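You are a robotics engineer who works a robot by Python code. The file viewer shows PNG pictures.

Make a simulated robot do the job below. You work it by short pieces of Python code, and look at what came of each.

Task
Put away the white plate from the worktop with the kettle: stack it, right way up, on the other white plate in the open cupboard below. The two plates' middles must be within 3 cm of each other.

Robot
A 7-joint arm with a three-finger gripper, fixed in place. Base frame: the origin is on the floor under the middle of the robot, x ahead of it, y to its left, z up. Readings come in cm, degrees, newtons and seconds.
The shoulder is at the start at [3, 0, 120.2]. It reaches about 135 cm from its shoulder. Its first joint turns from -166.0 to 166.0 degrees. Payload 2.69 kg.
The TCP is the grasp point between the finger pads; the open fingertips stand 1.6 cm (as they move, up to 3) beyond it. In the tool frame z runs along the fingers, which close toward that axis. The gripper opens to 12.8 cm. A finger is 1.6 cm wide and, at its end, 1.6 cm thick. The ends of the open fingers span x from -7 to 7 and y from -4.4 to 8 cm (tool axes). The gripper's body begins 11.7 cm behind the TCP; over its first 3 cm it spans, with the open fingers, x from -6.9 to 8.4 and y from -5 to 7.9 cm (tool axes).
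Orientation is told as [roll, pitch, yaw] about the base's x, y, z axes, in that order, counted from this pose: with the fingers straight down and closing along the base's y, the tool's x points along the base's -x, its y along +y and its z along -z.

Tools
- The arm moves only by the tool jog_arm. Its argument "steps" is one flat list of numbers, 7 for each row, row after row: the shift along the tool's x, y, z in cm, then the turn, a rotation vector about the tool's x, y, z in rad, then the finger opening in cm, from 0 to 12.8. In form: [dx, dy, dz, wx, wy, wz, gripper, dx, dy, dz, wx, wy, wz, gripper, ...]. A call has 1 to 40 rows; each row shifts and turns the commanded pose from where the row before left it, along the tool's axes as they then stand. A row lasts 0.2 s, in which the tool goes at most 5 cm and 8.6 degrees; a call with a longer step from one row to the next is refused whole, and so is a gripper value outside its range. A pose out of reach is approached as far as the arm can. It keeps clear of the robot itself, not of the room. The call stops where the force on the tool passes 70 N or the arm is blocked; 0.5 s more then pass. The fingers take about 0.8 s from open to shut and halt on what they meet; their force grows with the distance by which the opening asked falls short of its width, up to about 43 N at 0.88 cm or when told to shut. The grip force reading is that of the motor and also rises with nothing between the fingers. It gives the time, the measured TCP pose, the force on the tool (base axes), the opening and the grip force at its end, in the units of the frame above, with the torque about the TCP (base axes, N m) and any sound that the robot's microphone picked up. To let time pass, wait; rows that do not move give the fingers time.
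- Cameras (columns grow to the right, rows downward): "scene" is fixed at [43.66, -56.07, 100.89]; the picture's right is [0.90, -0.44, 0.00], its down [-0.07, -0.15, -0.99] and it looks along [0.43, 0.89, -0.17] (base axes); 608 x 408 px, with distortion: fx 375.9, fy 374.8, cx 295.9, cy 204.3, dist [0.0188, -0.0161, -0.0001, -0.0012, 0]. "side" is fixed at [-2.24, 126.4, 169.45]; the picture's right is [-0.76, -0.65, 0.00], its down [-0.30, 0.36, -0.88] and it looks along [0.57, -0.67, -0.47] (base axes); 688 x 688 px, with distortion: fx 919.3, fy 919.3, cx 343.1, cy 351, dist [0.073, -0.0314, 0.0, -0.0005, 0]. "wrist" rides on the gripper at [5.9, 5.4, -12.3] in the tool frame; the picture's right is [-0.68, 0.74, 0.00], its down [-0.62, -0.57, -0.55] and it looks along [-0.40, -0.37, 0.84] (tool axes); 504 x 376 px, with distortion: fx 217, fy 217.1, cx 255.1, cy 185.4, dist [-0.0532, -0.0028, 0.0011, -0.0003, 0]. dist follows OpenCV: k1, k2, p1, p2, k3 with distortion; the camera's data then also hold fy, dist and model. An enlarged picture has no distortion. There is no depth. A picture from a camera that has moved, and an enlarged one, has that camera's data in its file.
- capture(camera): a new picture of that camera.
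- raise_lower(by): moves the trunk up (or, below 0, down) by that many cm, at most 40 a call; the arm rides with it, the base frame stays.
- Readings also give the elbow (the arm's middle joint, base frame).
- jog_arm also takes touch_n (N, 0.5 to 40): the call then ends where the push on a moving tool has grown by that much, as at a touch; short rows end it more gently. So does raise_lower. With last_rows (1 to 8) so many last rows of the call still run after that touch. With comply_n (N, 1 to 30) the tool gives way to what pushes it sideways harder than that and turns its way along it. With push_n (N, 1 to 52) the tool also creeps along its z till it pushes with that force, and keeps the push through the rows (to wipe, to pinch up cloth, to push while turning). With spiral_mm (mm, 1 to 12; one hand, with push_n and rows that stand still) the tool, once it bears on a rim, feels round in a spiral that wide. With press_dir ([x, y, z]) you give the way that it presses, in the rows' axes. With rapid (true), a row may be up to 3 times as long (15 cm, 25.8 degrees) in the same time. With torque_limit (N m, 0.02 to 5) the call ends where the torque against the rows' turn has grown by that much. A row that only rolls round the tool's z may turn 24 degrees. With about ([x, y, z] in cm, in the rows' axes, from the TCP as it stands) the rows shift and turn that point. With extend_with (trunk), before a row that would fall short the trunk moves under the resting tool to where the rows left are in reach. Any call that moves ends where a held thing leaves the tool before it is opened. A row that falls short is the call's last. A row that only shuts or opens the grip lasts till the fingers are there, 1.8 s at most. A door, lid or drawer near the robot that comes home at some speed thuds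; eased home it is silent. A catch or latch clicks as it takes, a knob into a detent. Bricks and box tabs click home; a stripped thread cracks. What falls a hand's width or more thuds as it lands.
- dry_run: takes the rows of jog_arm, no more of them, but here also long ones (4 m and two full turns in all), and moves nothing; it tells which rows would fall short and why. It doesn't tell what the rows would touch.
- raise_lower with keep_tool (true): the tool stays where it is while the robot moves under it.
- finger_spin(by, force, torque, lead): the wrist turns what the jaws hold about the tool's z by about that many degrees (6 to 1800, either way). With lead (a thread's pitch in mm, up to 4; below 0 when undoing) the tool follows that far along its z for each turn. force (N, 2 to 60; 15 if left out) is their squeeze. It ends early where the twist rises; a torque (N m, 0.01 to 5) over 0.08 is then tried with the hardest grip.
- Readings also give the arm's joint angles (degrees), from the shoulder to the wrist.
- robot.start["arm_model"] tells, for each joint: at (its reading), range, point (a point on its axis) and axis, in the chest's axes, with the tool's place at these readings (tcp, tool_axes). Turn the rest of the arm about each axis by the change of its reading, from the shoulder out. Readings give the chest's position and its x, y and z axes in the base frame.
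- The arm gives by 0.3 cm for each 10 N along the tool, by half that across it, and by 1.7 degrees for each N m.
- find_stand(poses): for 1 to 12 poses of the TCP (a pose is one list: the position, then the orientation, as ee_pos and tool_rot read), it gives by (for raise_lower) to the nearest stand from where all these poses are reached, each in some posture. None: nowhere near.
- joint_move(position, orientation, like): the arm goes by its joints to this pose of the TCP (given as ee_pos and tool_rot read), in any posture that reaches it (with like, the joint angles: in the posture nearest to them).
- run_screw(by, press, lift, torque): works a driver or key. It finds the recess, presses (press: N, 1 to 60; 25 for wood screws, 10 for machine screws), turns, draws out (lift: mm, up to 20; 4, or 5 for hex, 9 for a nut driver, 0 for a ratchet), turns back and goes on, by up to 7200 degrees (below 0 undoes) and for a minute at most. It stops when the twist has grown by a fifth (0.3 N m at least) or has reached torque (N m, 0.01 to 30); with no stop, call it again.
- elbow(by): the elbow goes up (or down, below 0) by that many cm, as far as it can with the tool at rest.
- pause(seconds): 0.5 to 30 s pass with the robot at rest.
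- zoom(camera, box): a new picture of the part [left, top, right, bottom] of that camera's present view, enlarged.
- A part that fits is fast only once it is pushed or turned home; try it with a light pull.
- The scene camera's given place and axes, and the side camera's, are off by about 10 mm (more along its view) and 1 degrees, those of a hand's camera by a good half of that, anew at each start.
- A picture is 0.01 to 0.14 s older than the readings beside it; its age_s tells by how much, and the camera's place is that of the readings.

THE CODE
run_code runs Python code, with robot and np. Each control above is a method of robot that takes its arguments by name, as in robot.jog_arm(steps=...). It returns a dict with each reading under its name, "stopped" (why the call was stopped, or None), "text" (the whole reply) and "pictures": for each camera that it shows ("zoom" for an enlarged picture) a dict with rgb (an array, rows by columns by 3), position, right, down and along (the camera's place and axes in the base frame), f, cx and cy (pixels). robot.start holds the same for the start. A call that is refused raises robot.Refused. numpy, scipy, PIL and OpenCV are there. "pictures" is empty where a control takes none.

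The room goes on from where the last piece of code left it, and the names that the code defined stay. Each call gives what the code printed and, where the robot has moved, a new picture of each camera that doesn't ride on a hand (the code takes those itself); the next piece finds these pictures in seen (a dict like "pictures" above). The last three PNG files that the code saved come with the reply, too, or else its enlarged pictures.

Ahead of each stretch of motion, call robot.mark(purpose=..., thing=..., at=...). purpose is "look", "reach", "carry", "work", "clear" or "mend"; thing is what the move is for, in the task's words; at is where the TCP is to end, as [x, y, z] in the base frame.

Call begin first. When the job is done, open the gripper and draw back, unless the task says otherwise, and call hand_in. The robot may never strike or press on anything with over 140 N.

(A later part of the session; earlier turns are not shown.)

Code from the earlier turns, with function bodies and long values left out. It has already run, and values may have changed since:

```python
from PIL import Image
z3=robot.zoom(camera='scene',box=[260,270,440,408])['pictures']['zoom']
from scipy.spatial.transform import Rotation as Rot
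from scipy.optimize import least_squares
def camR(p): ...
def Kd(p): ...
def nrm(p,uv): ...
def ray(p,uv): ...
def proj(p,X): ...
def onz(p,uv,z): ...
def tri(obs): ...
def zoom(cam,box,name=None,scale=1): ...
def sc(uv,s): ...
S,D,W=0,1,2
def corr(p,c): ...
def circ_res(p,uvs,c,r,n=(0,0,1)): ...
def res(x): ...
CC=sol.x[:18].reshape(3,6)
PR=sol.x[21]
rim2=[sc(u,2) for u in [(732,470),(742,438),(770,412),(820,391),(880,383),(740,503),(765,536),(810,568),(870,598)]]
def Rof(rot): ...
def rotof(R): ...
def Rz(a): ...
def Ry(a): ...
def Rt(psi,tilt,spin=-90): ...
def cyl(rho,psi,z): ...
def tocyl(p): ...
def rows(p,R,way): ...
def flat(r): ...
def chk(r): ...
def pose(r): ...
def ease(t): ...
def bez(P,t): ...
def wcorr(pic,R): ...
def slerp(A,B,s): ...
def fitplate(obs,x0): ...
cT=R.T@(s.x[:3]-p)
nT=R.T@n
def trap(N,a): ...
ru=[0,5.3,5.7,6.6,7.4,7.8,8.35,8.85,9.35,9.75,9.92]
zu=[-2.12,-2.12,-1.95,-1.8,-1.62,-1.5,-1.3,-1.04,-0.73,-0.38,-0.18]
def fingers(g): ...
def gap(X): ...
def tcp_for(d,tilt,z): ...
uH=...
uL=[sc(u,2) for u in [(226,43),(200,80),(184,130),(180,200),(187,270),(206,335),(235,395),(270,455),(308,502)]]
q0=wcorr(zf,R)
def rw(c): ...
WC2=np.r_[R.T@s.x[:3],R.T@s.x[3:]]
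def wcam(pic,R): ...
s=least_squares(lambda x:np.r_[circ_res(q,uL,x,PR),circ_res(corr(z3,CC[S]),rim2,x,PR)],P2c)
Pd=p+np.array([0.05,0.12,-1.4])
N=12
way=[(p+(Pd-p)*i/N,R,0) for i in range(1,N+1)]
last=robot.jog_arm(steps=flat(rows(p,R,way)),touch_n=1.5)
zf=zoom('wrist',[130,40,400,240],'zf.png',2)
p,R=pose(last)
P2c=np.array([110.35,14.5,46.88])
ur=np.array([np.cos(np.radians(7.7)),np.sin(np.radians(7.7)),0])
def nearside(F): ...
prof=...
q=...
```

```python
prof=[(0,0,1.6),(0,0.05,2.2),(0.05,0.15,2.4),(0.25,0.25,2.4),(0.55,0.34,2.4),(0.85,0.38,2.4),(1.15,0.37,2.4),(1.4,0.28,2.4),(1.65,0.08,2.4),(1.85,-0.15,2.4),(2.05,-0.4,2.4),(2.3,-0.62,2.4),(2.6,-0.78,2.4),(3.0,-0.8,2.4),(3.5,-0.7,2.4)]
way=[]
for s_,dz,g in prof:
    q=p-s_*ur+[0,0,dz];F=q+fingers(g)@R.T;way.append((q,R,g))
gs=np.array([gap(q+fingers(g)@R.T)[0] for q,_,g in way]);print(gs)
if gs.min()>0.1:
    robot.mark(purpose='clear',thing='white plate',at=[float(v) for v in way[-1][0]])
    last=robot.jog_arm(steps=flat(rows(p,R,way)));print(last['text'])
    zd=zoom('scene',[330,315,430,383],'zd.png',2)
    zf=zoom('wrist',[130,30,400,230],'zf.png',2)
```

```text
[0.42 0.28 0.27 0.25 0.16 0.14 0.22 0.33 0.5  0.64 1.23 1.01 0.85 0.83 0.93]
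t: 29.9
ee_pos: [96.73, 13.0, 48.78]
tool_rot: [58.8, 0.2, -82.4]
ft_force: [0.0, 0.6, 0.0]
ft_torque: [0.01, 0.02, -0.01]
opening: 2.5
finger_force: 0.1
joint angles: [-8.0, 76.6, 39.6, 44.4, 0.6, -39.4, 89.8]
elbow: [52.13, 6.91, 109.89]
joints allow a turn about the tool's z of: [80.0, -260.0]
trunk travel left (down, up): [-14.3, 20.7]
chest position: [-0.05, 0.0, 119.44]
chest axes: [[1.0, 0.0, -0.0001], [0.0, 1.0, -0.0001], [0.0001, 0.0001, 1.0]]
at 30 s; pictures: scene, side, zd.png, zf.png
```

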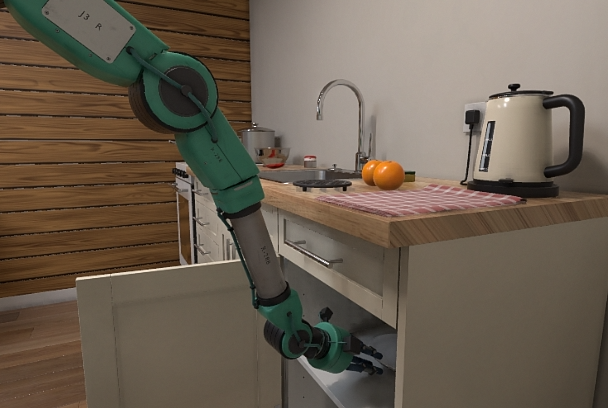

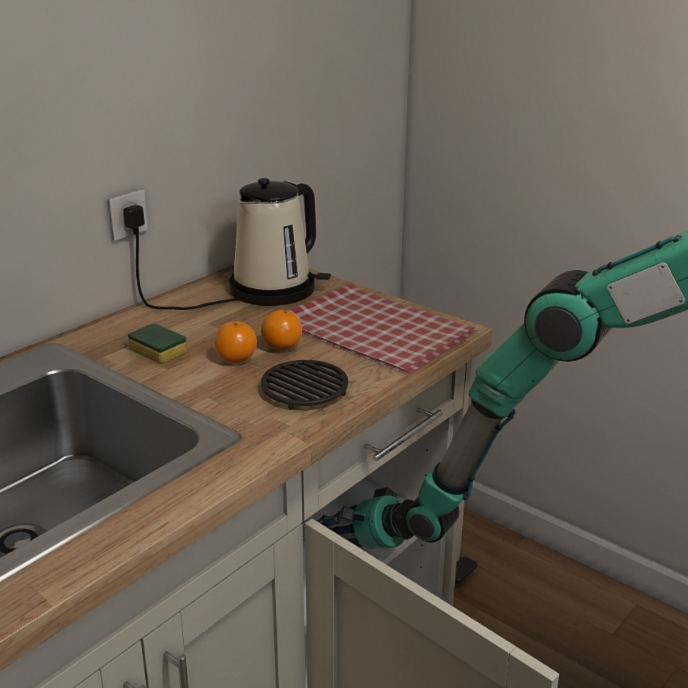

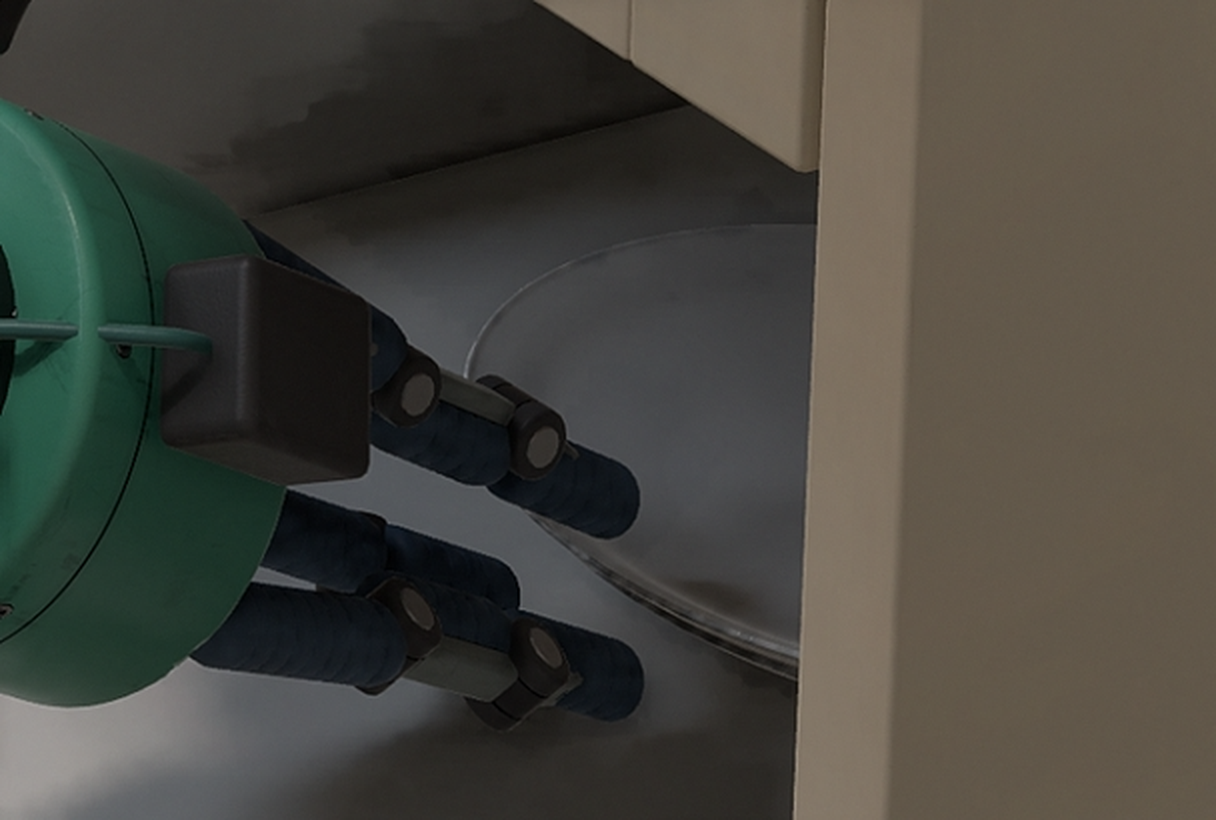

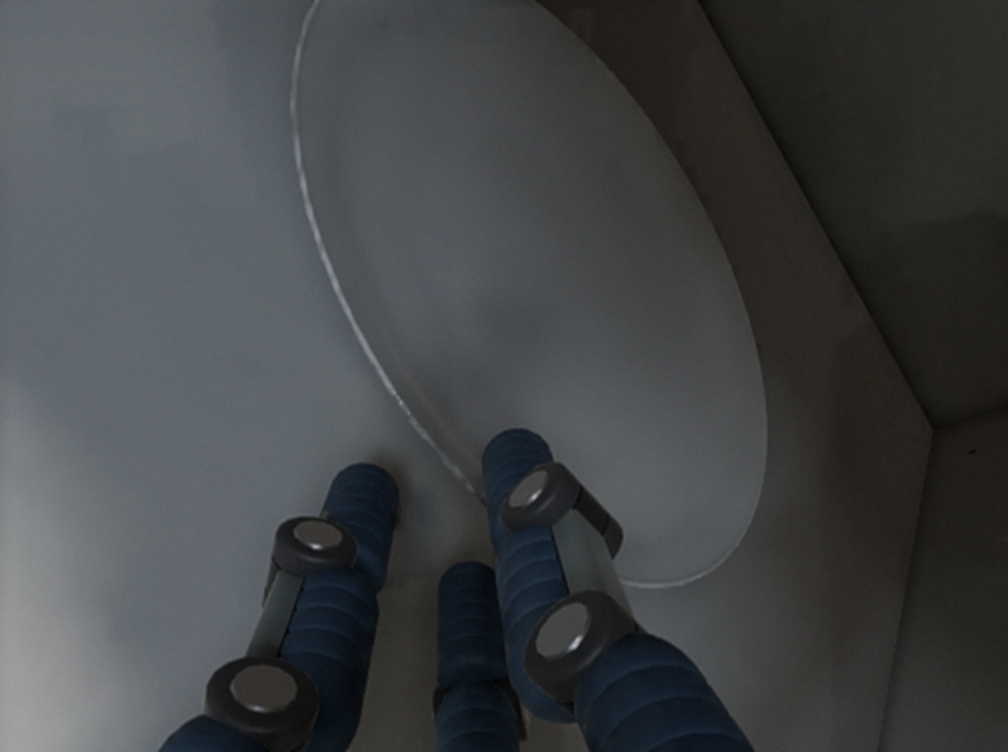

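```python
p,R=pose(last)
uW=[sc(u,2) for u in [(315,2),(296,50),(290,105),(298,180),(322,265),(360,348),(410,425),(465,487),(640,586),(690,583),(735,553),(760,495),(767,420),(755,330),(722,240),(670,148),(610,68),(545,8)]]
uS=[sc(u,2) for u in [(466,365),(485,322),(530,282),(600,250),(680,231),(790,223),(580,556),(660,603),(730,634),(790,654)]]
s=fitplate([(wcam(zf,R),uW),(corr(zd,CC[S]),uS)],np.r_[P2c+[0,0,0.5],0,0]);print(s.x[:3],np.degrees(s.x[3:]),s.fun)
dxy=np.linalg.norm(s.x[:2]-P2c[:2]);print('offset',dxy,'height',s.x[2]-P2c[2])
c0=tocyl(p);way=[];N=16
for i,t in enumerate(trap(N,5)):
    c=bez([c0,(c0[0]-9,c0[1],53.5),(66,c0[1],55)],t)
    way.append((cyl(*c),R,float(np.clip(2.5+(i-4)*10.3/8,2.5,12.8))))
r6=rows(p,R,way);chk(r6)
gs=np.array([gap(q+fingers(g)@R.T)[0] for q,_,g in way]);print(gs)
t=robot.dry_run(steps=flat(r6))['text'];print(t)
if dxy<1.5 and gs.min()>0.6 and 'every row' in t:
    robot.mark(purpose='clear',thing='white plate',at=[float(v) for v in way[-1][0]])
    last=robot.jog_arm(steps=flat(r6));print(last['text'])
    zd=zoom('scene',[350,325,420,380],'zd.png',2)
    ze=zoom('side',[230,320,380,430],'ze.png',1)
    zf=zoom('wrist',[250,30,420,157],'zf.png',2)
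```

```text
[109.18  14.58  47.7 ] [1.82 0.55] [-2.48 -1.06  0.03  0.71  1.49  1.84  1.57  0.65 -1.05 -0.25  0.28 -0.89 -0.47  0.77  0.17 -0.94 -0.84 -1.64 -1.18 -0.11  0.22  0.62  1.24  1.75 -0.76 -0.77
 -0.66 -1.05]
offset 1.1677458538281178 height 0.8167424034296644
rows 16 max cm 3.14 max deg 0.0
[0.85 1.04 1.45 2.08 2.81 3.18 3.55 3.9  4.3  4.65 4.94 5.17 5.29 5.44 5.5  5.51]
every row is in reach
t: 33.6
ee_pos: [68.52, 8.93, 54.88]
tool_rot: [59.0, -0.2, -82.5]
ft_force: [-0.2, -0.9, -0.5]
ft_torque: [0.01, 0.01, -0.02]
opening: 12.84
finger_force: 0.0
joint angles: [-7.9, 52.7, 62.8, 72.7, 0.4, -67.2, 90.0]
elbow: [47.33, 6.37, 120.43]
joints allow a turn about the tool's z of: [80.0, -260.0]
trunk travel left (down, up): [-14.3, 20.7]
chest position: [-0.06, -0.01, 119.44]
chest axes: [[1.0, 0.0, -0.0001], [0.0, 1.0, 0.0], [0.0001, 0.0, 1.0]]
at 34 s; pictures: scene, side, zd.png, ze.png, zf.png
```

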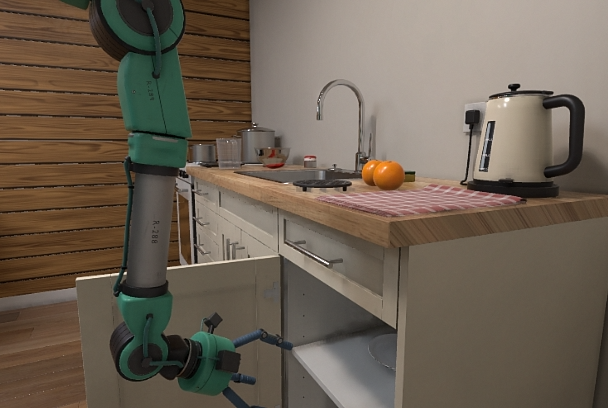

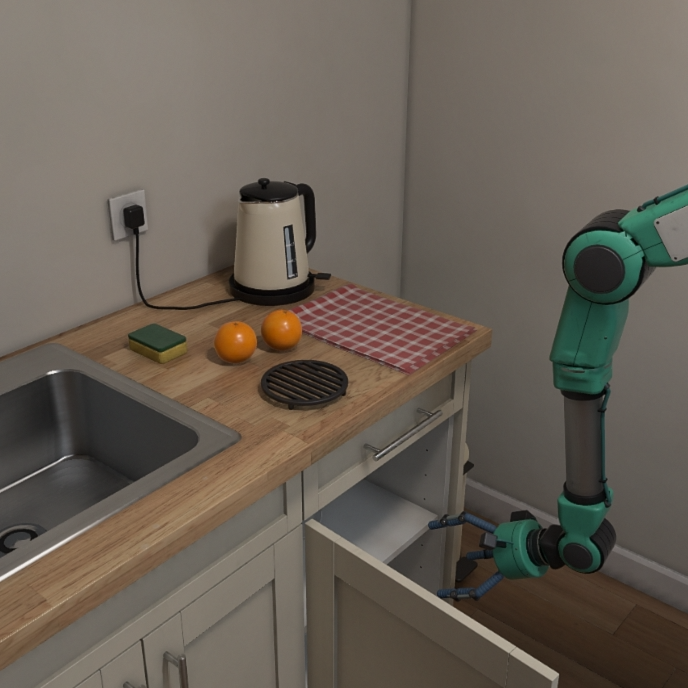

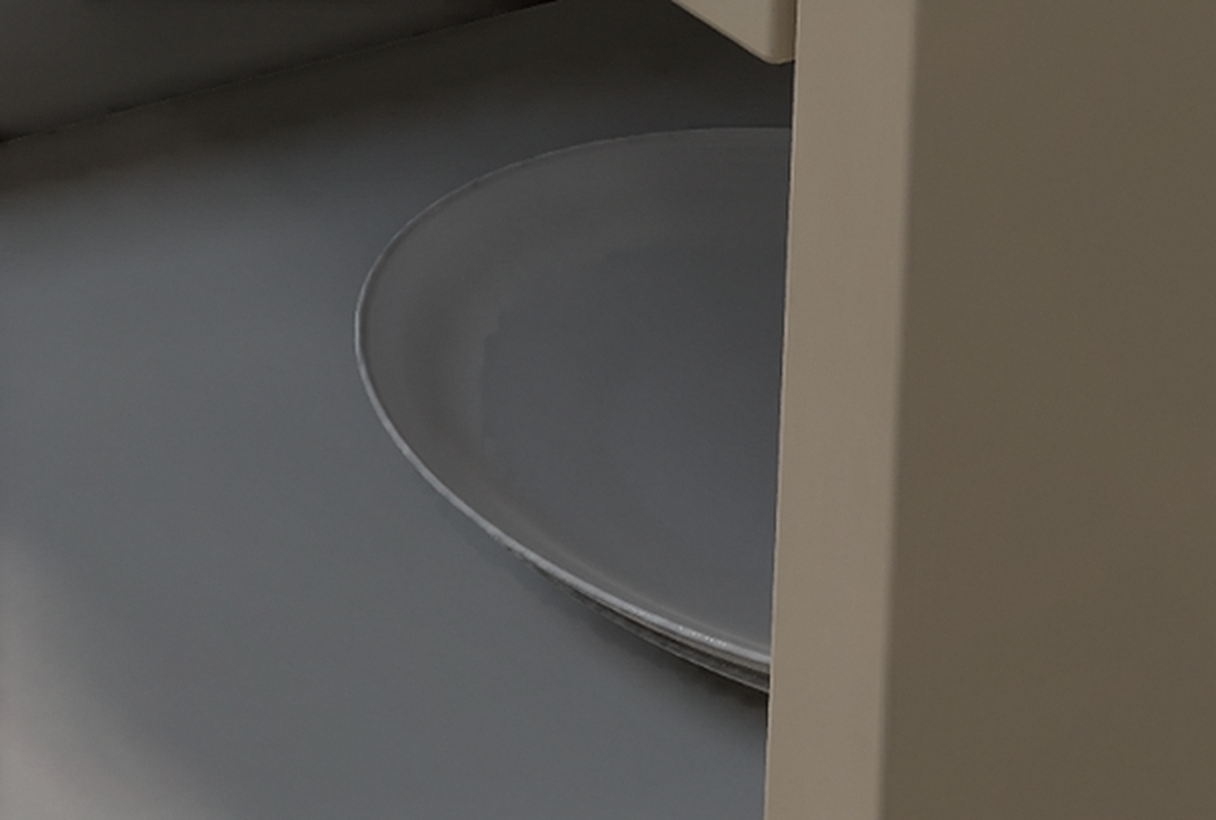

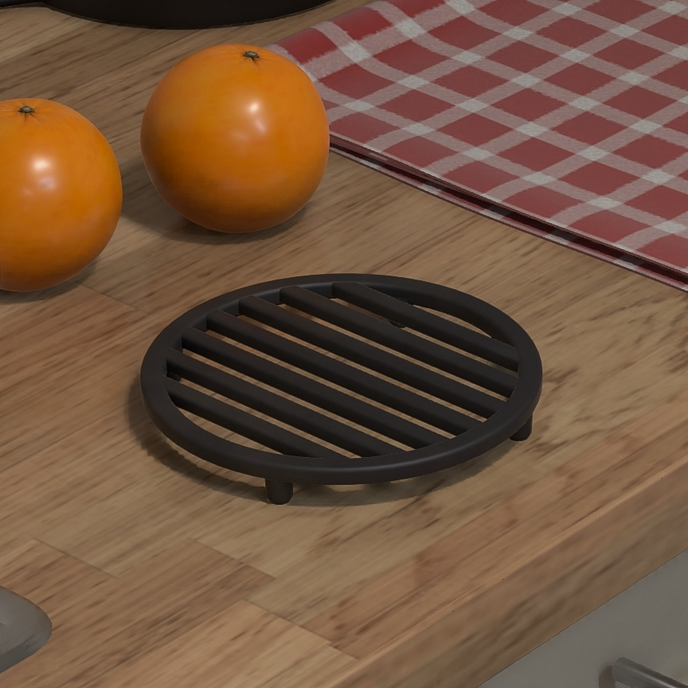

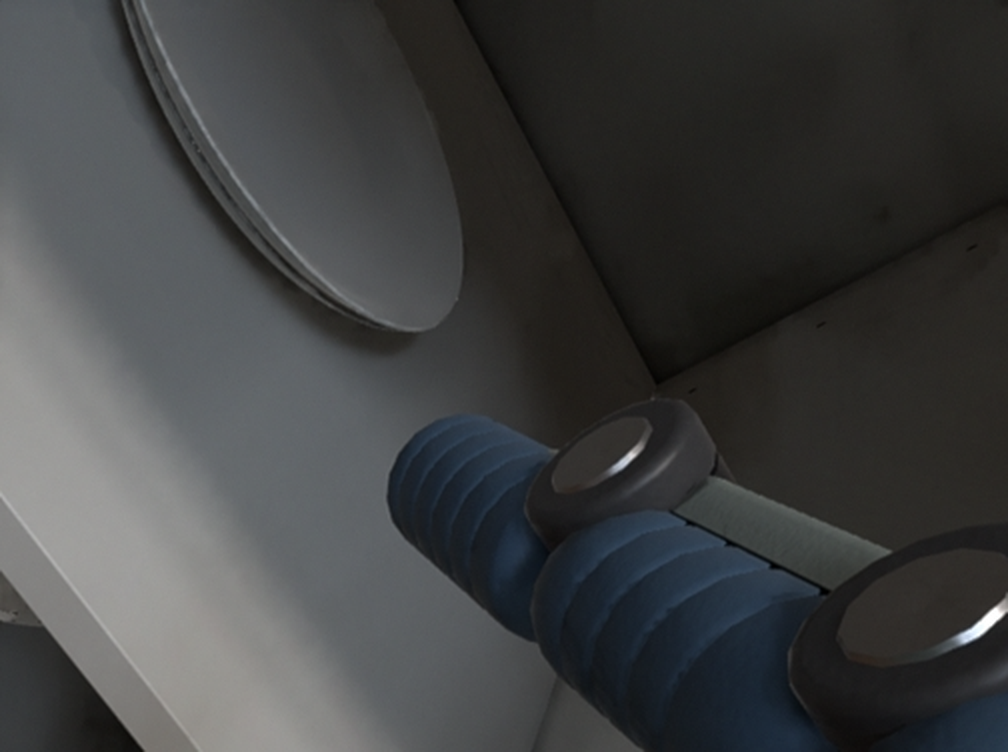

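```python
w=robot.capture(camera='wrist')['pictures']['wrist']
Image.fromarray(w['rgb']).resize((1008,752),Image.LANCZOS).save('w.png')
zf=zoom('wrist',[150,0,390,200],'zf.png',2)
```

```text
at 34 s; pictures: w.png, zf.png
```

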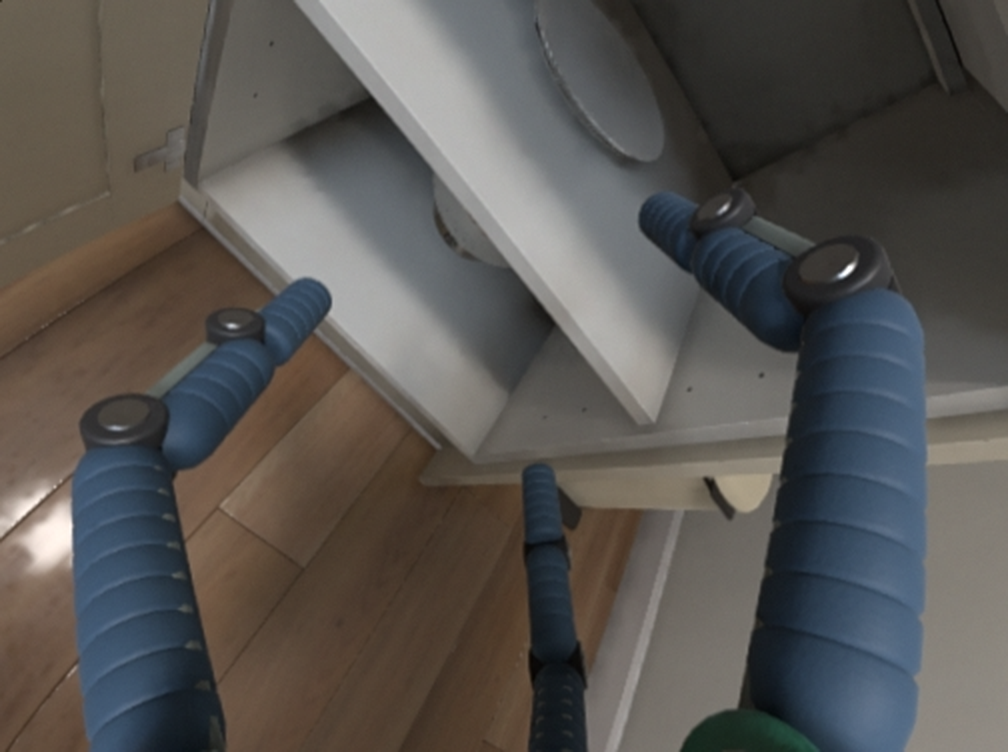

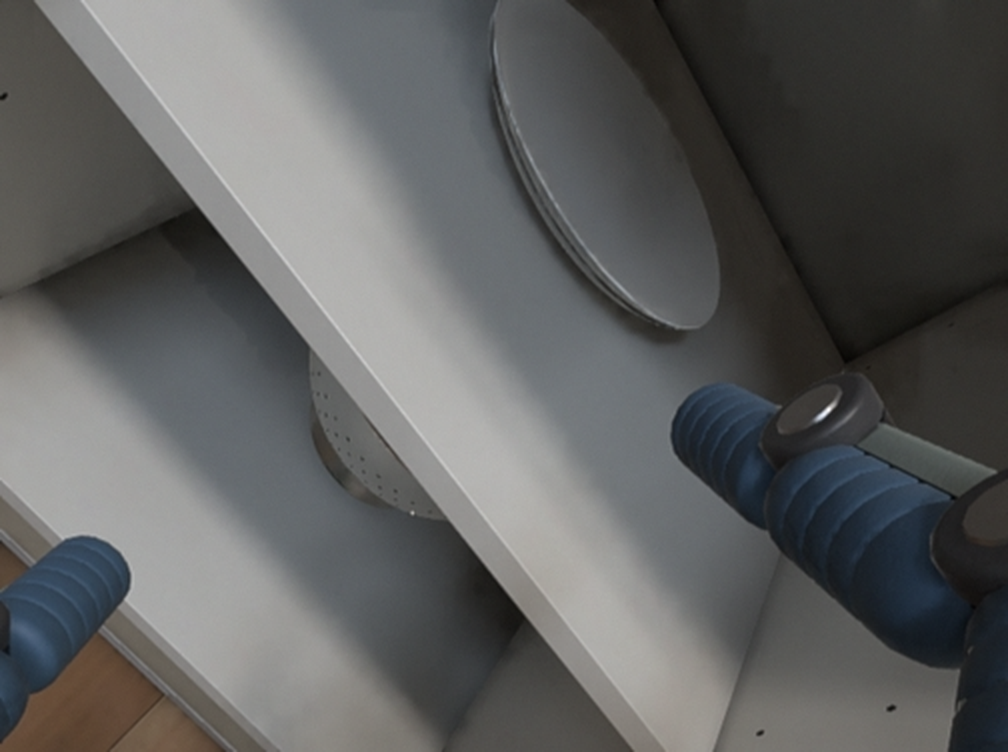

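Request:
hand_in()

```text
Handed in.
```

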